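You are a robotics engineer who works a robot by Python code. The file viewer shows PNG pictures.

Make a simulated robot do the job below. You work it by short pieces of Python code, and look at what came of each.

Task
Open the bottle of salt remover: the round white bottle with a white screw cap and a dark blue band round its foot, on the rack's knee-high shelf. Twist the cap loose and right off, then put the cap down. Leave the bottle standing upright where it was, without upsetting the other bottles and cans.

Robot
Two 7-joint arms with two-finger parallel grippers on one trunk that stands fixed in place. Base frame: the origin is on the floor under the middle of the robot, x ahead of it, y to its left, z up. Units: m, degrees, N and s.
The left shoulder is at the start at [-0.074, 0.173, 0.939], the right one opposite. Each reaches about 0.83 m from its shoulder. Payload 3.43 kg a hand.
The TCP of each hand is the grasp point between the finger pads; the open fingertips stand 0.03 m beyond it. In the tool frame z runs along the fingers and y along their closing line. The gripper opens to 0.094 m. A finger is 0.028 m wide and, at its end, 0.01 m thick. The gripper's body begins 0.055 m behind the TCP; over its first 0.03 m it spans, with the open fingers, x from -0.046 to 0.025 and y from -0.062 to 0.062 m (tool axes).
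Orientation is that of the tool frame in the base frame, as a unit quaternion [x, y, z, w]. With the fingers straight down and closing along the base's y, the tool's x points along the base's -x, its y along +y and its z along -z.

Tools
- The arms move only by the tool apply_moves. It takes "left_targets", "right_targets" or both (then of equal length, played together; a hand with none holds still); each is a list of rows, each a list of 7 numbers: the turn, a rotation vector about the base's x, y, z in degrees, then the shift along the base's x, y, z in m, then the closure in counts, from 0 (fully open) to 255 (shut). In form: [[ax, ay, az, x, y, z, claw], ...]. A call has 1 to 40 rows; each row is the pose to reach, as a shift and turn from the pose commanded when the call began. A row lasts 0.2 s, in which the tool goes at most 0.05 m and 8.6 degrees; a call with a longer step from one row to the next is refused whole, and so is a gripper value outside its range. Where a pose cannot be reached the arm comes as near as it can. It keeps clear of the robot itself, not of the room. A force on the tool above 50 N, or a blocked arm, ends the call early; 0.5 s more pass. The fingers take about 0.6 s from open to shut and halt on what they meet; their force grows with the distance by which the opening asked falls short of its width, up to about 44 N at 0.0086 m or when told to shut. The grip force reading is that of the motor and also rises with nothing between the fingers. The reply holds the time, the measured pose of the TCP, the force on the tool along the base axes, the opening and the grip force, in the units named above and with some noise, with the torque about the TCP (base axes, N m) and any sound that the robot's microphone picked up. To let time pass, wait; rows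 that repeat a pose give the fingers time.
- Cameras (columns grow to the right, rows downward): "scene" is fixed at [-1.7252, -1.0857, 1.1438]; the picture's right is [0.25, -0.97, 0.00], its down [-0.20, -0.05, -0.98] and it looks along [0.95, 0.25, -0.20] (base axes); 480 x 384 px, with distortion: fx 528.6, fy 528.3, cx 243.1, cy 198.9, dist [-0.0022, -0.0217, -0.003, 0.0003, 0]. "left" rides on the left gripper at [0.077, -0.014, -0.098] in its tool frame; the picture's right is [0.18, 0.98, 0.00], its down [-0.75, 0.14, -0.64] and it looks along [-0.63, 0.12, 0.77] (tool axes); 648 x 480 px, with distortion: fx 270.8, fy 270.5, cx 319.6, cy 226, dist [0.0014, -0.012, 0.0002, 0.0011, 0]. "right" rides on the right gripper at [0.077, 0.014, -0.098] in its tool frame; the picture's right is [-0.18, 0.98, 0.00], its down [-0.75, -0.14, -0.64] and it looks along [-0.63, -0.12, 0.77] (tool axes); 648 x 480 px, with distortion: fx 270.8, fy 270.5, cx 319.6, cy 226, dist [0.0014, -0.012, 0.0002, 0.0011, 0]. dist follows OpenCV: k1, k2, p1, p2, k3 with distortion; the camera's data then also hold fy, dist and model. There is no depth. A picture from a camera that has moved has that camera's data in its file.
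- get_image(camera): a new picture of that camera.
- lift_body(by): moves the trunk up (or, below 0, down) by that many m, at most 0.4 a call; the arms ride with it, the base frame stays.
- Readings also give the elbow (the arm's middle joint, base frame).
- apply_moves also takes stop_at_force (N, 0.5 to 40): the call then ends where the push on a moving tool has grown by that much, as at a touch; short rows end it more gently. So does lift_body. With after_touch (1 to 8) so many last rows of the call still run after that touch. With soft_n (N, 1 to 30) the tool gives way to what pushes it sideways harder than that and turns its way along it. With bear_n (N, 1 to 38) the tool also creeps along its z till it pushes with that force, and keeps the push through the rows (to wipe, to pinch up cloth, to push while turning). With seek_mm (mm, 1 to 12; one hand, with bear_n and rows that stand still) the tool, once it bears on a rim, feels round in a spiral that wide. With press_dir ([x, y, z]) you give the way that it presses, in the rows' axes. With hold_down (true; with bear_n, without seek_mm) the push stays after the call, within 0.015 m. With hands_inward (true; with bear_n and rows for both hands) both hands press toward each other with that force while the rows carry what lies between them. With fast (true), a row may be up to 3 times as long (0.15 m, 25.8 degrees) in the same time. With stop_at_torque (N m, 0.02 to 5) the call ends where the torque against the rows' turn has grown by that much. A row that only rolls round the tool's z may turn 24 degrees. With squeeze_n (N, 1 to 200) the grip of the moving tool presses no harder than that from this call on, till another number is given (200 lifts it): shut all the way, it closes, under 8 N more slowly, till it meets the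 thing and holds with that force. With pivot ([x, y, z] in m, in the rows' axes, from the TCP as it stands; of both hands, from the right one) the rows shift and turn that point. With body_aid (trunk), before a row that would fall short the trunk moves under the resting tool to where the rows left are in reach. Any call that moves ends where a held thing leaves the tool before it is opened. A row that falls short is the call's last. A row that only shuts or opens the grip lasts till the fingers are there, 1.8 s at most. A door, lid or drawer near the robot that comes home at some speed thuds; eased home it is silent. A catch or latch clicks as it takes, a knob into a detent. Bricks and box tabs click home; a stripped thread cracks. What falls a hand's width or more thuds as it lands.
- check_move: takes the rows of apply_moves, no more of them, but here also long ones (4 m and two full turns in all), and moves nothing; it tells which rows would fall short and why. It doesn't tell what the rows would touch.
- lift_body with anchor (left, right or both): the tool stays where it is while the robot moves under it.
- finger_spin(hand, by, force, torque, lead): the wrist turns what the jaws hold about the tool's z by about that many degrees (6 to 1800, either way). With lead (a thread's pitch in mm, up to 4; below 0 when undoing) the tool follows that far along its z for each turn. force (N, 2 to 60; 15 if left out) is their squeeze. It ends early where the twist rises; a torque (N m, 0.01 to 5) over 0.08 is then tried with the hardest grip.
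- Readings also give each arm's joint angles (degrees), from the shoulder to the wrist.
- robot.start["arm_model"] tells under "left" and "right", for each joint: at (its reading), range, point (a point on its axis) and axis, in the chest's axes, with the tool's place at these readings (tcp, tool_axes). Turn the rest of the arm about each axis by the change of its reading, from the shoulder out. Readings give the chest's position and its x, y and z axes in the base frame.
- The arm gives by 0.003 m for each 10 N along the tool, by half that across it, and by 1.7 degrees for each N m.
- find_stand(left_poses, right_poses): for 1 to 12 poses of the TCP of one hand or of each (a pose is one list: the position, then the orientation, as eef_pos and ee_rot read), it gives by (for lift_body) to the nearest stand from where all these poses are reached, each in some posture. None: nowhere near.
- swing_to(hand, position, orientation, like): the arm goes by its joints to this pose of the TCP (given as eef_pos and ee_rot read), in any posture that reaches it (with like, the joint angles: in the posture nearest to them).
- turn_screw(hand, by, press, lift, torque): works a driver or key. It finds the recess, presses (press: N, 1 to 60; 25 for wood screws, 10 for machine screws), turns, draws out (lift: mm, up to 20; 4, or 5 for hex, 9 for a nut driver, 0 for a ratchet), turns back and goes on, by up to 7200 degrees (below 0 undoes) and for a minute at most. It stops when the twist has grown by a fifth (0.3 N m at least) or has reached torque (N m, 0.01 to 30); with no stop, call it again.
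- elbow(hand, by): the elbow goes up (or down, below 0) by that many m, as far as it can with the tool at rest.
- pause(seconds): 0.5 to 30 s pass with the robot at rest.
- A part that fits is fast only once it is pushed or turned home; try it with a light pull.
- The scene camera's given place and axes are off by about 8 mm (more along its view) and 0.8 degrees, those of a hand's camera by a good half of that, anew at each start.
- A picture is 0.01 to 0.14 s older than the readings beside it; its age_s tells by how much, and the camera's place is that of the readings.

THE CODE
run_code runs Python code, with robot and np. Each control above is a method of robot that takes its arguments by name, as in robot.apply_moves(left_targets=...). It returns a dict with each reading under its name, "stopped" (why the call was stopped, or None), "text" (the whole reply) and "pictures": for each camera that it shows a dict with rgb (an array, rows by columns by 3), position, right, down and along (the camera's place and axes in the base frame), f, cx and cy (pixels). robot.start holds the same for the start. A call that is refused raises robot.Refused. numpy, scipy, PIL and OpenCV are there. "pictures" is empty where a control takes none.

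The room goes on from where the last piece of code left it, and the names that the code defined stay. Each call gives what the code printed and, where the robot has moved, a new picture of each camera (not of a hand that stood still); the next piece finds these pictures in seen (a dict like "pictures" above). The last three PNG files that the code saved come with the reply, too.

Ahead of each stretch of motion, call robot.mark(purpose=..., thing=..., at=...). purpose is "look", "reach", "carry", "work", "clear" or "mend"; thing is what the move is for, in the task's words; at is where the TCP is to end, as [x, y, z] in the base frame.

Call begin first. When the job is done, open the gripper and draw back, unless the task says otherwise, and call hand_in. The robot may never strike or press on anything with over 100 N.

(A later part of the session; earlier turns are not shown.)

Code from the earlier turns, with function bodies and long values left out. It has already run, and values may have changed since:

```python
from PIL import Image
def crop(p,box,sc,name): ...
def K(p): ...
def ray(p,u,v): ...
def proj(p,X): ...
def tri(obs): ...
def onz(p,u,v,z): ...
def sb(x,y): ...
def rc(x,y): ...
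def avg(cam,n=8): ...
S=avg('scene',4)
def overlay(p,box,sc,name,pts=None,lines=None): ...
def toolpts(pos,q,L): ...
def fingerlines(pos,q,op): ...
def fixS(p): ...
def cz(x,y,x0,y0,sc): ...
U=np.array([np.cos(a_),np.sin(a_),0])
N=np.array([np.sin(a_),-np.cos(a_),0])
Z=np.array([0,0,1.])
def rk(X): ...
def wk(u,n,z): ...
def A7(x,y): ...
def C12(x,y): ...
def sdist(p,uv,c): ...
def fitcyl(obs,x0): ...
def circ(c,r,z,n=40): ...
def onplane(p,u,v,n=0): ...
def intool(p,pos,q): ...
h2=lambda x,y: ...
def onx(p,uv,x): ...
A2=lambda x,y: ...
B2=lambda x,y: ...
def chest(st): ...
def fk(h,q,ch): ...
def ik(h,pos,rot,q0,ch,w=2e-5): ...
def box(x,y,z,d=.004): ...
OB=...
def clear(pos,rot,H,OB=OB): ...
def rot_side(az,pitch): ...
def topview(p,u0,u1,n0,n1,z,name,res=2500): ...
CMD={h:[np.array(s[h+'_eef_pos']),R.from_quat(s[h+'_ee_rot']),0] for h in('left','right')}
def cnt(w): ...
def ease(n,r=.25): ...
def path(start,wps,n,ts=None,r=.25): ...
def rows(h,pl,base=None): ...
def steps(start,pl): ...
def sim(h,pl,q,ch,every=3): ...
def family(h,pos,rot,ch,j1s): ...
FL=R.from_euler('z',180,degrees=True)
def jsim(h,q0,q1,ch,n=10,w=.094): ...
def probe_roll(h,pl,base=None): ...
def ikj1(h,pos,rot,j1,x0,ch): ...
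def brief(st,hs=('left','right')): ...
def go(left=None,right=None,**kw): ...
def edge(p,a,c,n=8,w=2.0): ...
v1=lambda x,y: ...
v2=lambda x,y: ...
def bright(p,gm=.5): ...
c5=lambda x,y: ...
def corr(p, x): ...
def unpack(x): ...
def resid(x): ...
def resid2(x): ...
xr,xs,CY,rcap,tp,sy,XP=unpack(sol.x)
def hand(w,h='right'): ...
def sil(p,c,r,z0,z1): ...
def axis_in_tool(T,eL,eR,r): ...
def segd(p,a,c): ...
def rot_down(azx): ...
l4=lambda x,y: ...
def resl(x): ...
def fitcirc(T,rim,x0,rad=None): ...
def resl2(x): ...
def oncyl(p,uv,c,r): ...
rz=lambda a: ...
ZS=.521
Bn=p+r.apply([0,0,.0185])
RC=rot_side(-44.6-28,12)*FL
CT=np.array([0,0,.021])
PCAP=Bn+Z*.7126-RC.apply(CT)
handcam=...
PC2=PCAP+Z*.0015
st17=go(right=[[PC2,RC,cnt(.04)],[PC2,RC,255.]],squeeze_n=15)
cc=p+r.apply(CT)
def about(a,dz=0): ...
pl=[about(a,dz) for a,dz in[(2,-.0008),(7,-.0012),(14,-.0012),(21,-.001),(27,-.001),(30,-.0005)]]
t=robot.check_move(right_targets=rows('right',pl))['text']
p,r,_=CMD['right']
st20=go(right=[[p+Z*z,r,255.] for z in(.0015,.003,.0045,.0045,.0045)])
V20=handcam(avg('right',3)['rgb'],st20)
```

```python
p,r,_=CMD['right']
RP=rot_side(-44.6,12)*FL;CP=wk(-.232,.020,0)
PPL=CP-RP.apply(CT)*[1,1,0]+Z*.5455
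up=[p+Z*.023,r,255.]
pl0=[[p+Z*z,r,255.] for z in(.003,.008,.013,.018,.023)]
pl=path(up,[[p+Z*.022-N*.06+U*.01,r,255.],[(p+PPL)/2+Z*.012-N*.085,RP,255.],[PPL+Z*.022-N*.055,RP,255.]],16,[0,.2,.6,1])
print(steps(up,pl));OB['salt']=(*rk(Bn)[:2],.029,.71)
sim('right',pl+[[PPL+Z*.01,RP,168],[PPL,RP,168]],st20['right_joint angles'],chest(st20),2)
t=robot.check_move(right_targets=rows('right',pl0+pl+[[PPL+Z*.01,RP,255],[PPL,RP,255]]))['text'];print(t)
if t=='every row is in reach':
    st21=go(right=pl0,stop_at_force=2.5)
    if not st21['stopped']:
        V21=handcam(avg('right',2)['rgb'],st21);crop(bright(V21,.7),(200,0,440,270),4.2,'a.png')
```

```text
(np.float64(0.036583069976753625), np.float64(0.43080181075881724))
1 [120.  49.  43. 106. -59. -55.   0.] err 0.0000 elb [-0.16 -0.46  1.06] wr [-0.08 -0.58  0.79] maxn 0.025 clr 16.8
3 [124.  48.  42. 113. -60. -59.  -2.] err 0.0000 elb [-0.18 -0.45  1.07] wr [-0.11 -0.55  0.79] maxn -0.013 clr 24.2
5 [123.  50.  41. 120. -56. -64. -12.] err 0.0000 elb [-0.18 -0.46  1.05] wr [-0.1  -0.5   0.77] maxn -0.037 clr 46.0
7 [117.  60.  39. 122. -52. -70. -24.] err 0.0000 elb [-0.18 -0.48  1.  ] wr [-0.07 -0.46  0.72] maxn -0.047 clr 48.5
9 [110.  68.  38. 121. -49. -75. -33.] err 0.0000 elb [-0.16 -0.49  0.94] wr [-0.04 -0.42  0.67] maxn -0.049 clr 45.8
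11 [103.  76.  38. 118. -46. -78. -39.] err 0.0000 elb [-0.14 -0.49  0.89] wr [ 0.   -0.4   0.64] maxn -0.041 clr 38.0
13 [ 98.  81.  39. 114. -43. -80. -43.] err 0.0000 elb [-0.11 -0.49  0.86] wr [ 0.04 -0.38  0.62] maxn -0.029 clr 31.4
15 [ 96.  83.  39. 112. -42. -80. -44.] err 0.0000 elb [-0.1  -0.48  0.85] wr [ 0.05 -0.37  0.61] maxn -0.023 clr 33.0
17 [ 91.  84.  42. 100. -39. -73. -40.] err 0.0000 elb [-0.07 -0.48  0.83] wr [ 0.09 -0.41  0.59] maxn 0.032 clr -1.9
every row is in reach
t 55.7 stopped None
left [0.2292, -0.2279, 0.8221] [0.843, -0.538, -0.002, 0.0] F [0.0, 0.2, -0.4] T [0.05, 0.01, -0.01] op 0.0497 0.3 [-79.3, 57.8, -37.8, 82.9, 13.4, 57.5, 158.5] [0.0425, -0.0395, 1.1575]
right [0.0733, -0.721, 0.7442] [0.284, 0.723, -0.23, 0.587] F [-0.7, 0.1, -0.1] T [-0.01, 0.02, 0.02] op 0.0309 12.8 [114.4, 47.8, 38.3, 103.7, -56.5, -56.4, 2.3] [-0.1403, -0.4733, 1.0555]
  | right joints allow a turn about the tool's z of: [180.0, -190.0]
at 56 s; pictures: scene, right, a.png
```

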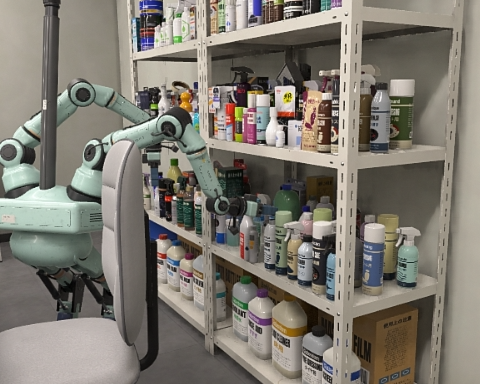

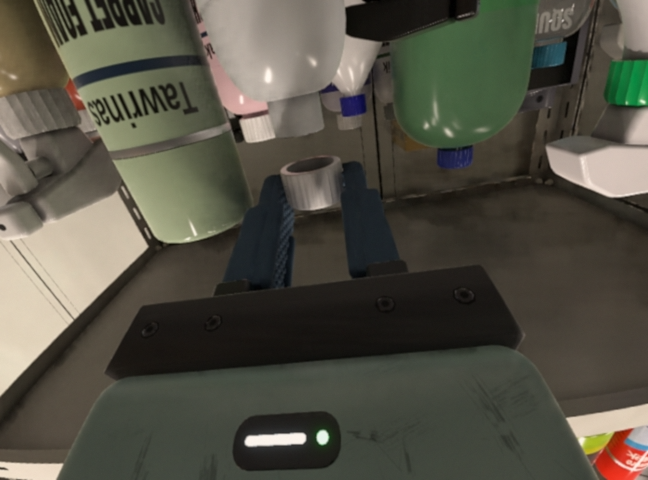

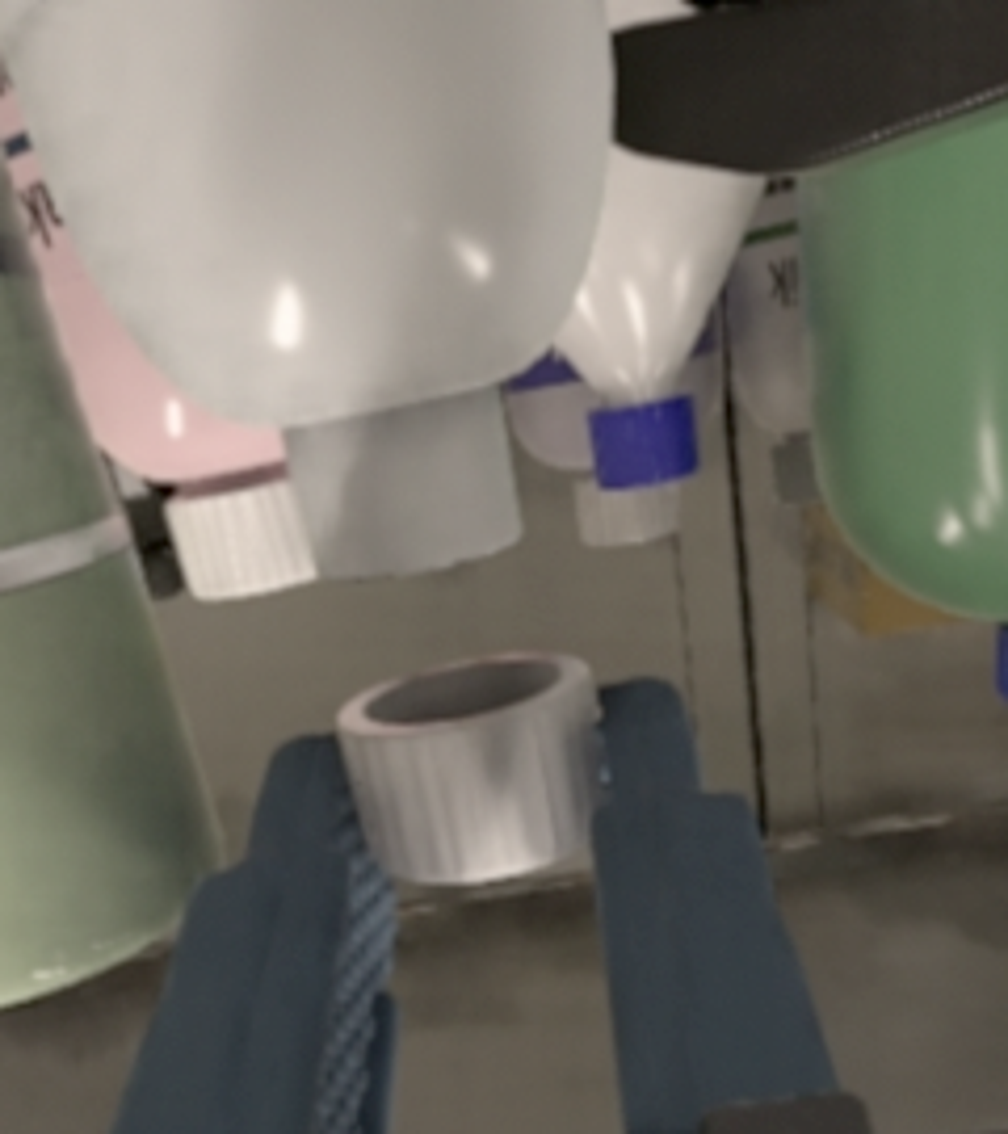

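```python
print(clear(PPL,RP,hand(.04)))
robot.mark(purpose="carry",thing="white screw cap",at=[float(v) for v in PPL])
st22=go(right=pl);print(CMD['right'][0])
V22=handcam(avg('right',3)['rgb'],st22)
Ls=[circ(CP,.016,.5205),circ(CP,.016,.541),np.array([wk(u,-.005,ZS) for u in np.linspace(-.3,-.16,10)])]
for k in('jar','soap','spray2'): Ls+=sil(V22,wk(*OB[k][:2],0),OB[k][2],.522,.62)
overlay(bright(V22,.8),(100,0,540,290),3,'a.png',lines=Ls)
```

```text
{'green': 228.8, 'small': 75.9, 'smallcap': 81.8, 'spray': 35.6, 'sprayneck': 22.3, 'head': 51.0, 'black': 126.6, 'pink': 244.8, 'jar': 6.0, 'soap': 16.0, 'spray2': 4.7, 'nozzle': -4.1, 'sap': 282.9, 'salt': 164.9}
t 59.3 stopped None
left [0.2291, -0.228, 0.8221] [0.843, -0.538, -0.002, 0.0] F [0.1, 0.0, 0.1] T [-0.01, 0.02, 0.02] op 0.0497 0.0 [-79.3, 57.8, -37.8, 82.8, 13.4, 57.6, 158.5] [0.0433, -0.0388, 1.1577]
right [0.1891, -0.5124, 0.5668] [0.295, 0.718, -0.239, 0.584] F [-0.6, -0.5, -0.4] T [0.01, -0.02, -0.01] op 0.0309 12.7 [86.6, 76.8, 29.6, 112.0, -36.2, -87.5, -34.6] [-0.0486, -0.4874, 0.8691]
  | right joints allow a turn about the tool's z of: [250.0, -190.0]
[ 0.1909 -0.514   0.5675]
at 59 s; pictures: scene, right, a.png
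```

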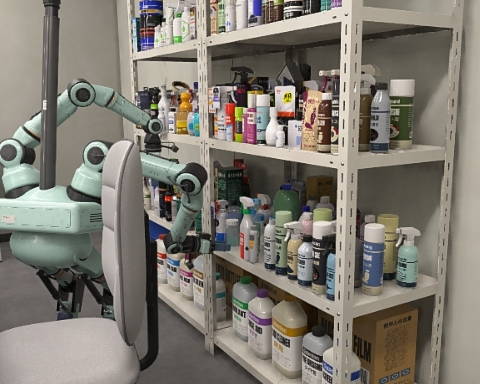

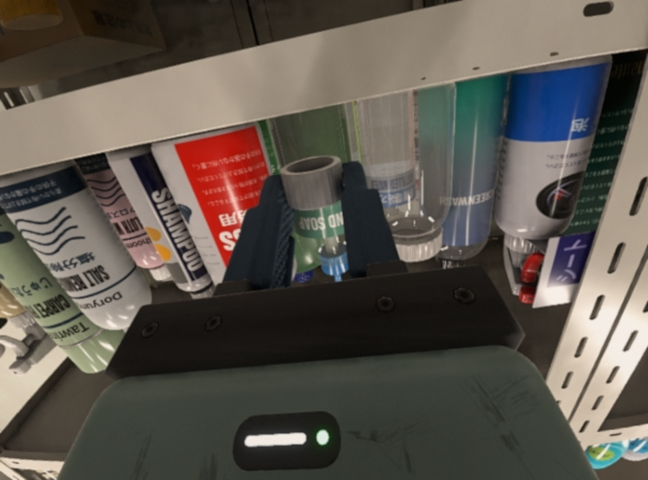

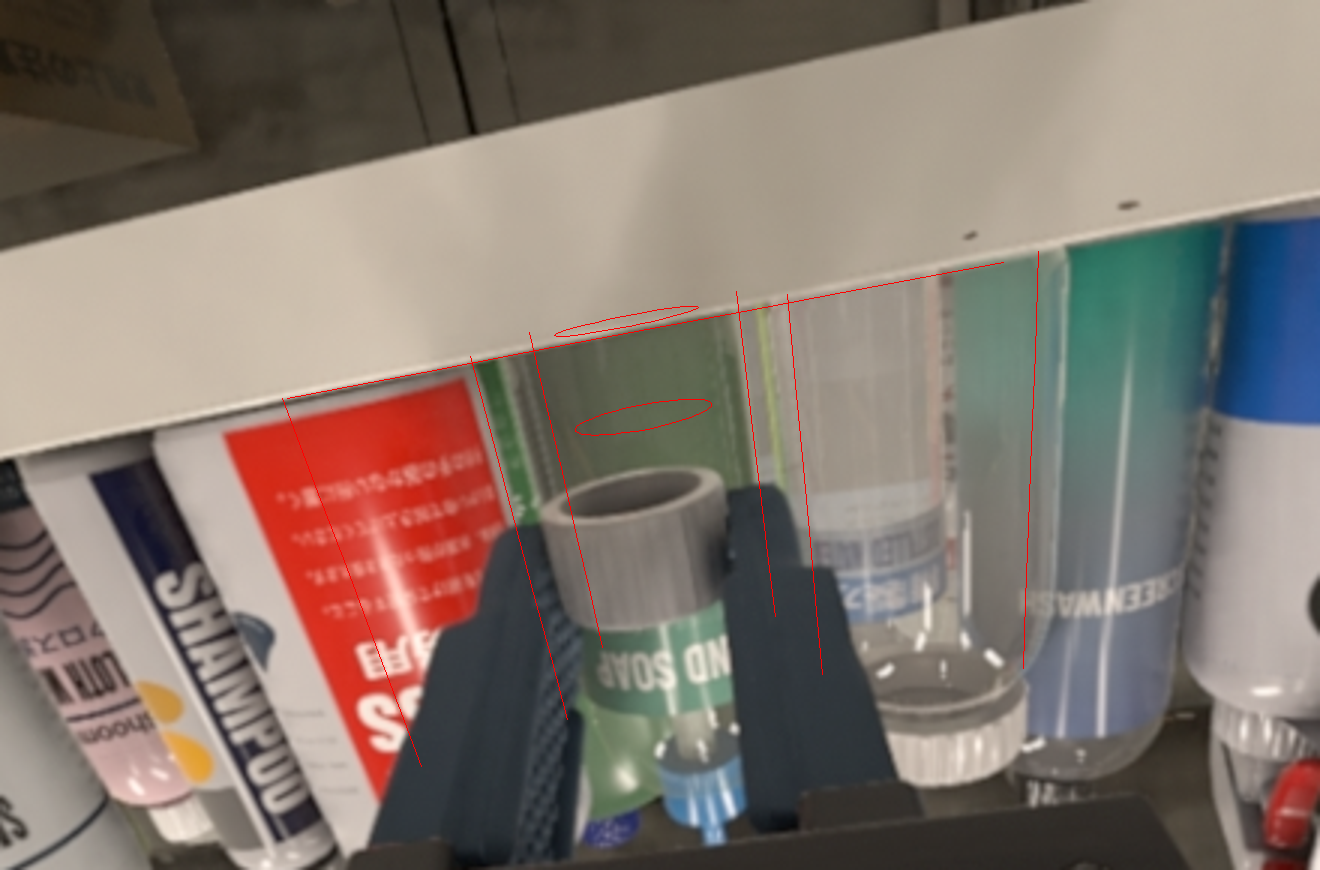

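```python
PP2=PPL+N*.0015-U*.0005
st23=go(right=path(CMD['right'],[[PP2+Z*.011-N*.022,RP,255.],[PP2+Z*.006,RP,255.]],7,[0,.6,1]))
print(rk(toolpts(st23['right_eef_pos'],st23['right_ee_rot'],CT)))
if np.linalg.norm(st23['right_contact_force'])<2:
    st24=go(right=[[PP2+Z*z,RP,255.] for z in(.004,.002,.0005,-.001,-.0025,-.004,-.0055)],stop_at_force=2.5)
    V24=handcam(avg('right',3)['rgb'],st24);SV24=corr(fixS(avg('scene',3)),xs)
    crop(bright(V24,.7),(200,80,440,290),5,'a.png');crop(SV24,(185,205,265,275),14,'b.png')
```

```text
t 61.0 stopped None
left [0.2291, -0.228, 0.822] [0.843, -0.538, -0.002, 0.0] F [-0.2, -0.2, 0.4] T [0.0, 0.03, -0.01] op 0.0497 0.0 [-79.3, 57.8, -37.8, 82.8, 13.4, 57.6, 158.5] [0.0433, -0.0388, 1.1577]
right [0.2306, -0.5527, 0.5496] [0.295, 0.718, -0.238, 0.584] F [-0.7, 0.5, -0.1] T [-0.01, 0.02, 0.0] op 0.0309 12.5 [82.5, 77.6, 31.5, 100.3, -32.9, -79.0, -30.9] [-0.0282, -0.4854, 0.86]
  | right joints allow a turn about the tool's z of: [240.0, -190.0]
[-0.2316  0.0205  0.5453]
t 63.0 stopped stopped in row 7 (right hand): the force on the tool changed by as much as was asked; the commanded pose now lies on the row's line, as far along as the tool got
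left [0.2291, -0.2279, 0.822] [0.843, -0.538, -0.002, 0.0] F [0.0, 0.5, 0.8] T [0.0, 0.02, -0.01] op 0.0497 0.0 [-79.3, 57.8, -37.8, 82.8, 13.4, 57.6, 158.5] [0.0433, -0.0388, 1.1577]
right [0.2313, -0.5525, 0.5422] [0.295, 0.719, -0.238, 0.583] F [-0.3, -0.1, 0.0] T [0.01, 0.01, 0.02] op 0.0309 12.3 [82.0, 78.6, 31.1, 98.6, -33.2, -78.8, -30.4] [-0.0249, -0.4808, 0.8528]
  | right joints allow a turn about the tool's z of: [240.0, -190.0]
  | stopped in row 7 (right hand): the force on the tool changed by as much as was asked; the commanded pose now lies on the row's line, as far along as the tool got
at 63 s; pictures: scene, right, a.png, b.png
```

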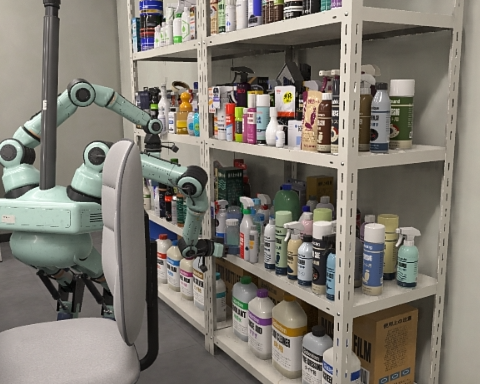

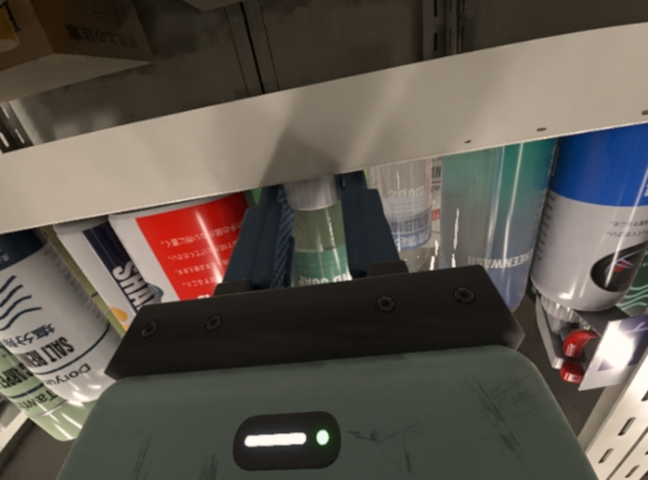

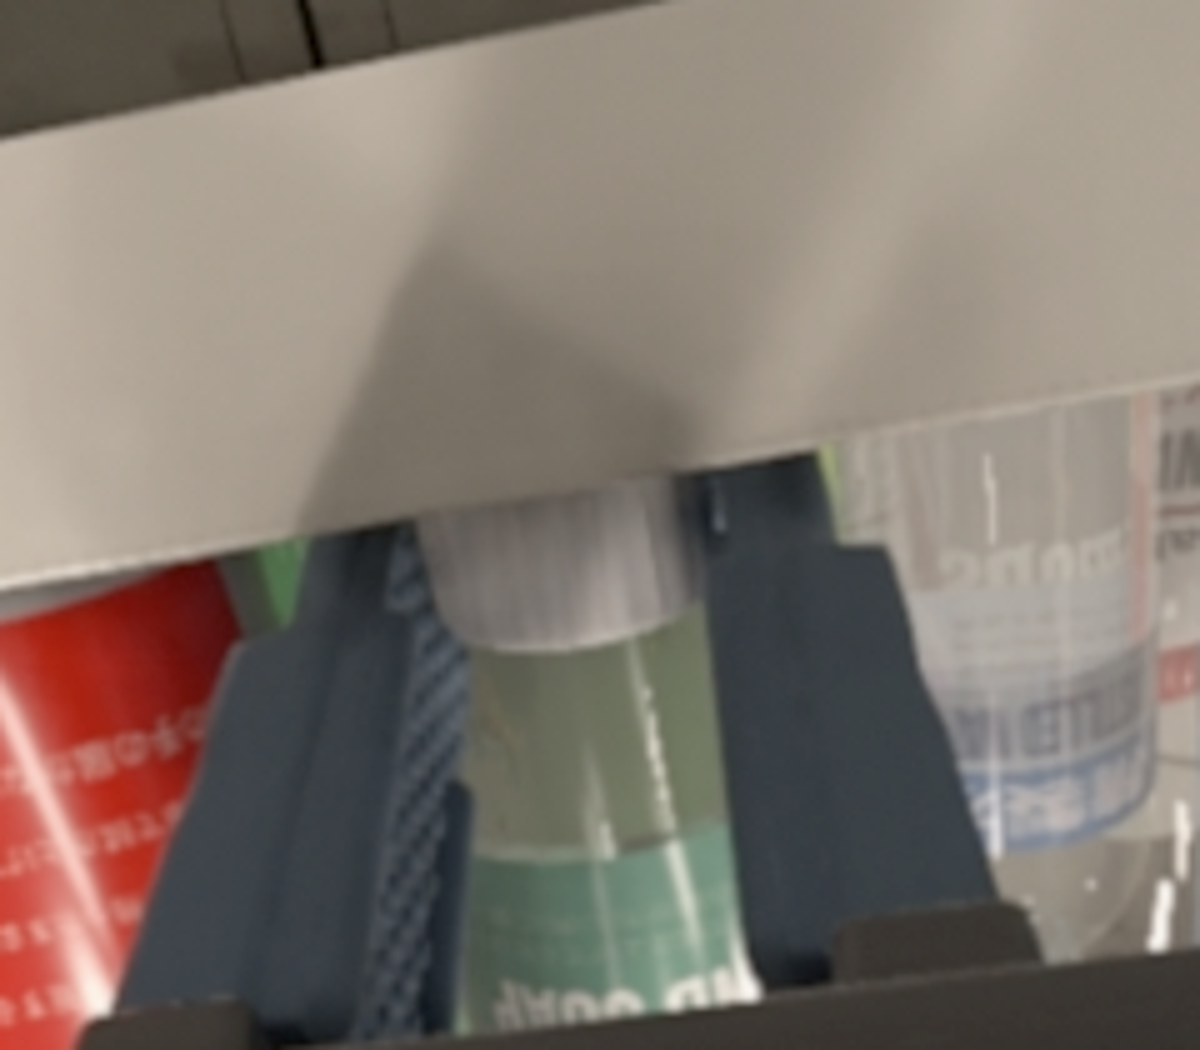

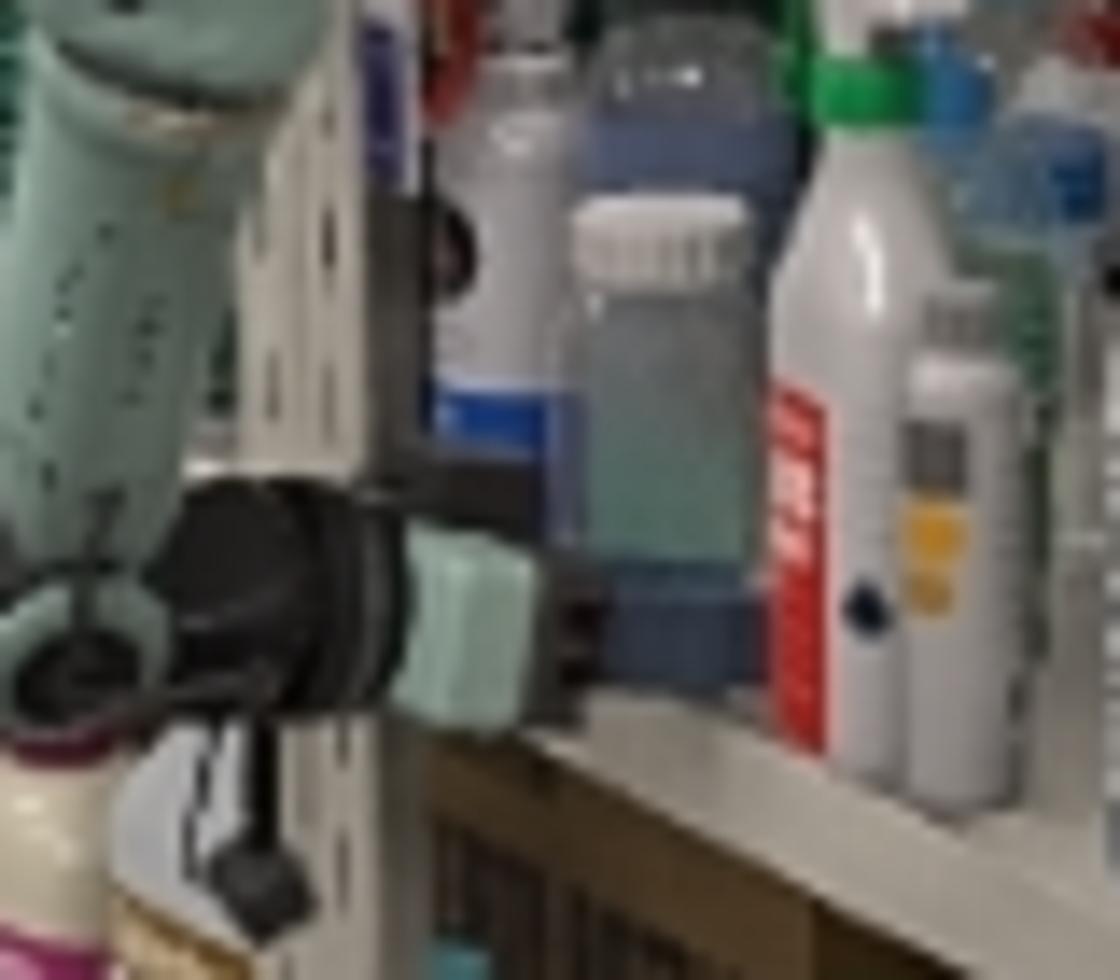

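```python
p,r,_=CMD['right'];g=cnt(.0375)
END=p-N*.115+Z*.075
pl=[[p,r,g]]+path([p,r,g],[[p-N*.05+Z*.012,r,g],[END,r,0.]],10,[0,.45,1])
t=robot.check_move(right_targets=rows('right',pl))['text'];print(t)
if t=='every row is in reach':
    robot.mark(purpose="clear",thing="white screw cap",at=[float(v) for v in END])
    st25=go(right=pl)
    V25=handcam(avg('right',3)['rgb'],st25);SV25=avg('scene',4)
    Image.fromarray(bright(V25,.8)['rgb'][:330]).rotate(180).resize((1296,660),Image.BICUBIC).save('a.png')
    bx=(195,175,345,310)
    Image.fromarray(np.hstack([np.array(Image.fromarray(q['rgb']).crop(bx).resize((750,675),Image.BICUBIC)) for q in(S,SV25)])).save('b.png')
    d=np.abs(S['rgb'].astype(int)-SV25['rgb']).max(2);Image.fromarray(np.clip(d*4,0,255).astype(np.uint8)).resize((960,768)).save('c.png')
```

```text
every row is in reach
t 66.1 stopped None
left [0.2291, -0.228, 0.8221] [0.843, -0.538, -0.002, 0.0] F [-0.3, 0.4, -0.5] T [0.01, 0.01, 0.02] op 0.0497 0.0 [-79.3, 57.8, -37.8, 82.8, 13.4, 57.6, 158.5] [0.0391, -0.0362, 1.1554]
right [0.1483, -0.4743, 0.6173] [0.293, 0.718, -0.241, 0.583] F [0.7, 1.0, -0.1] T [0.02, -0.01, -0.02] op 0.0938 0.0 [90.8, 71.1, 26.8, 128.8, -39.1, -97.2, -38.5] [-0.0717, -0.4939, 0.9001]
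  | right joints allow a turn about the tool's z of: [250.0, -170.0]
at 66 s; pictures: scene, right, a.png, b.png, c.png
```

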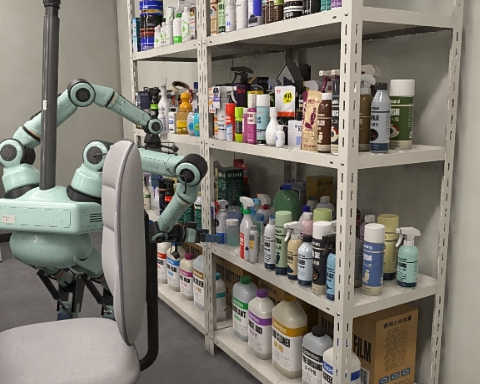

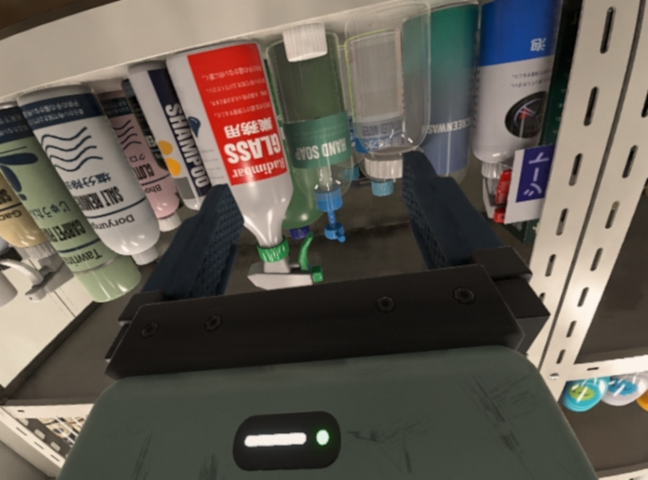

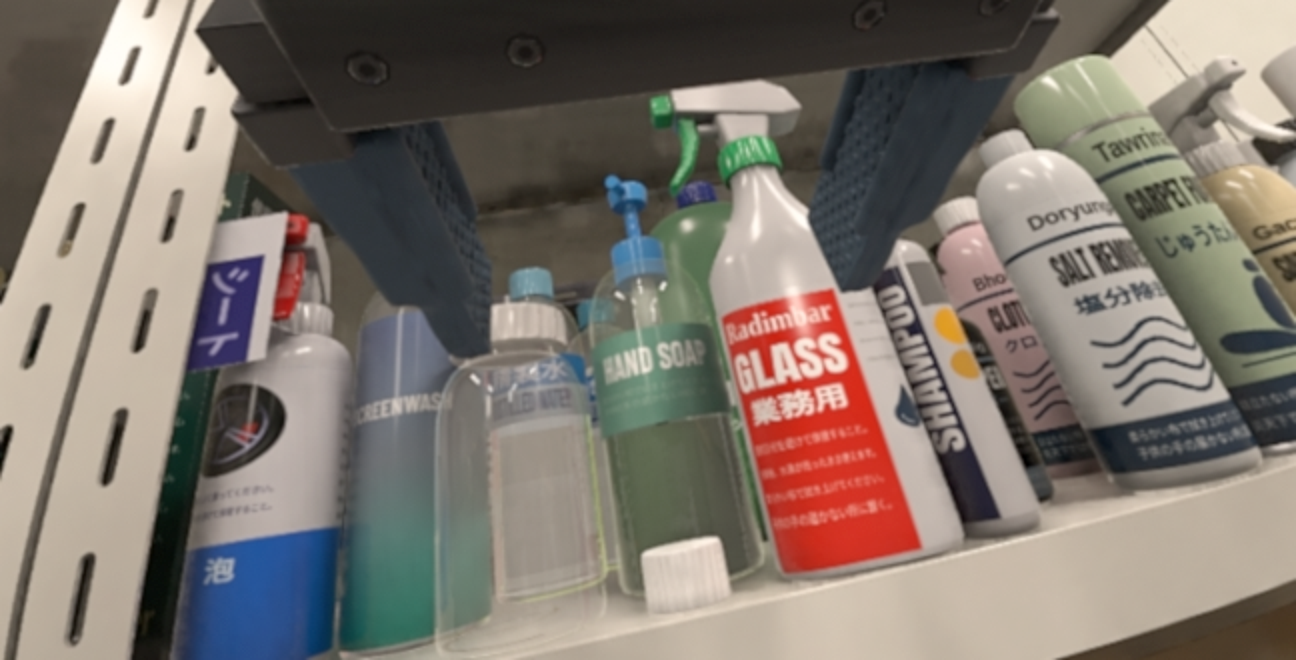

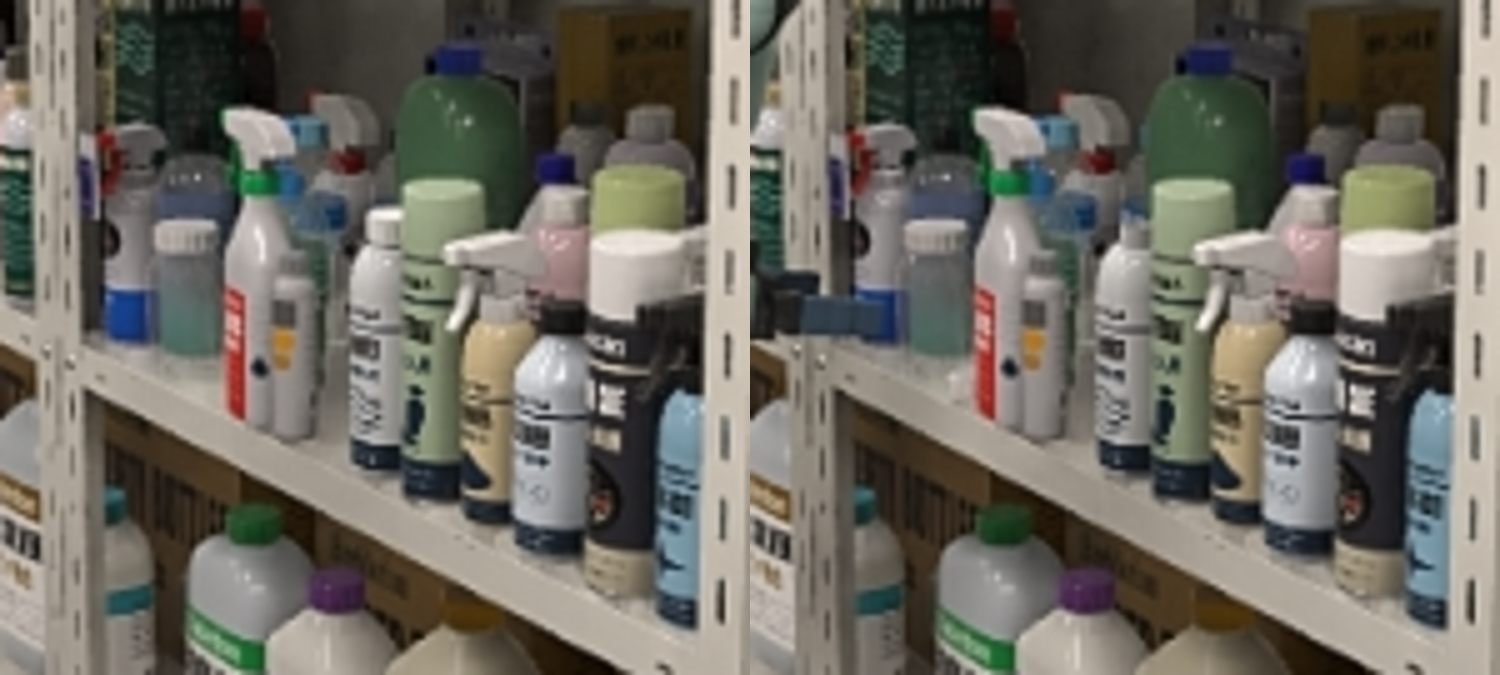

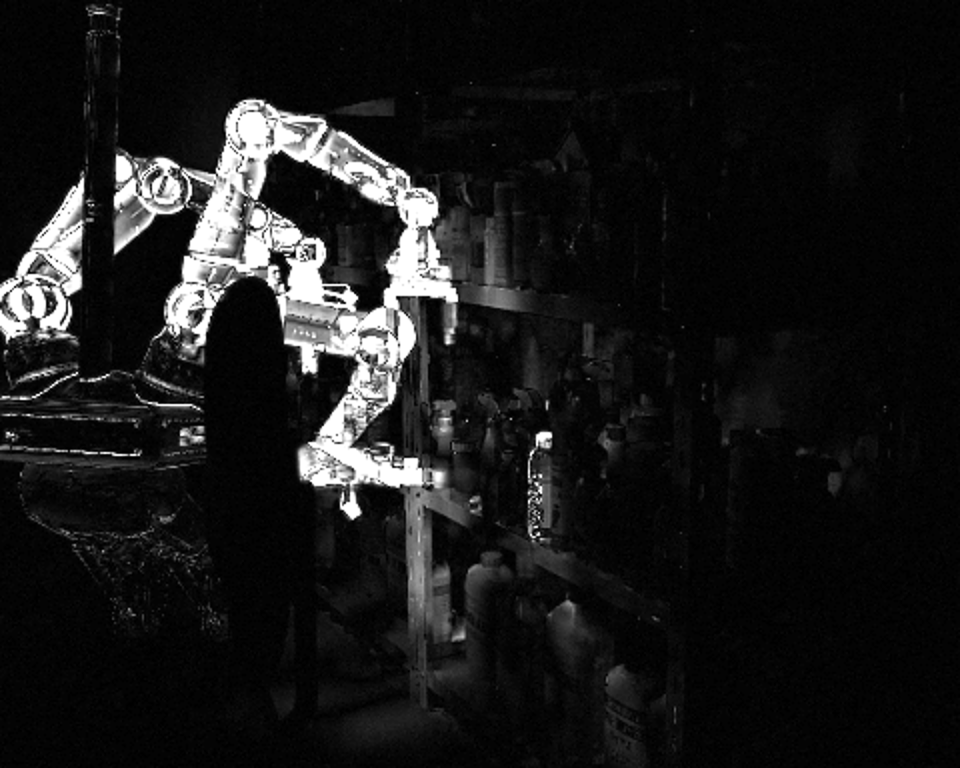

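Request:
hand_in()

```text
Handed in.
```

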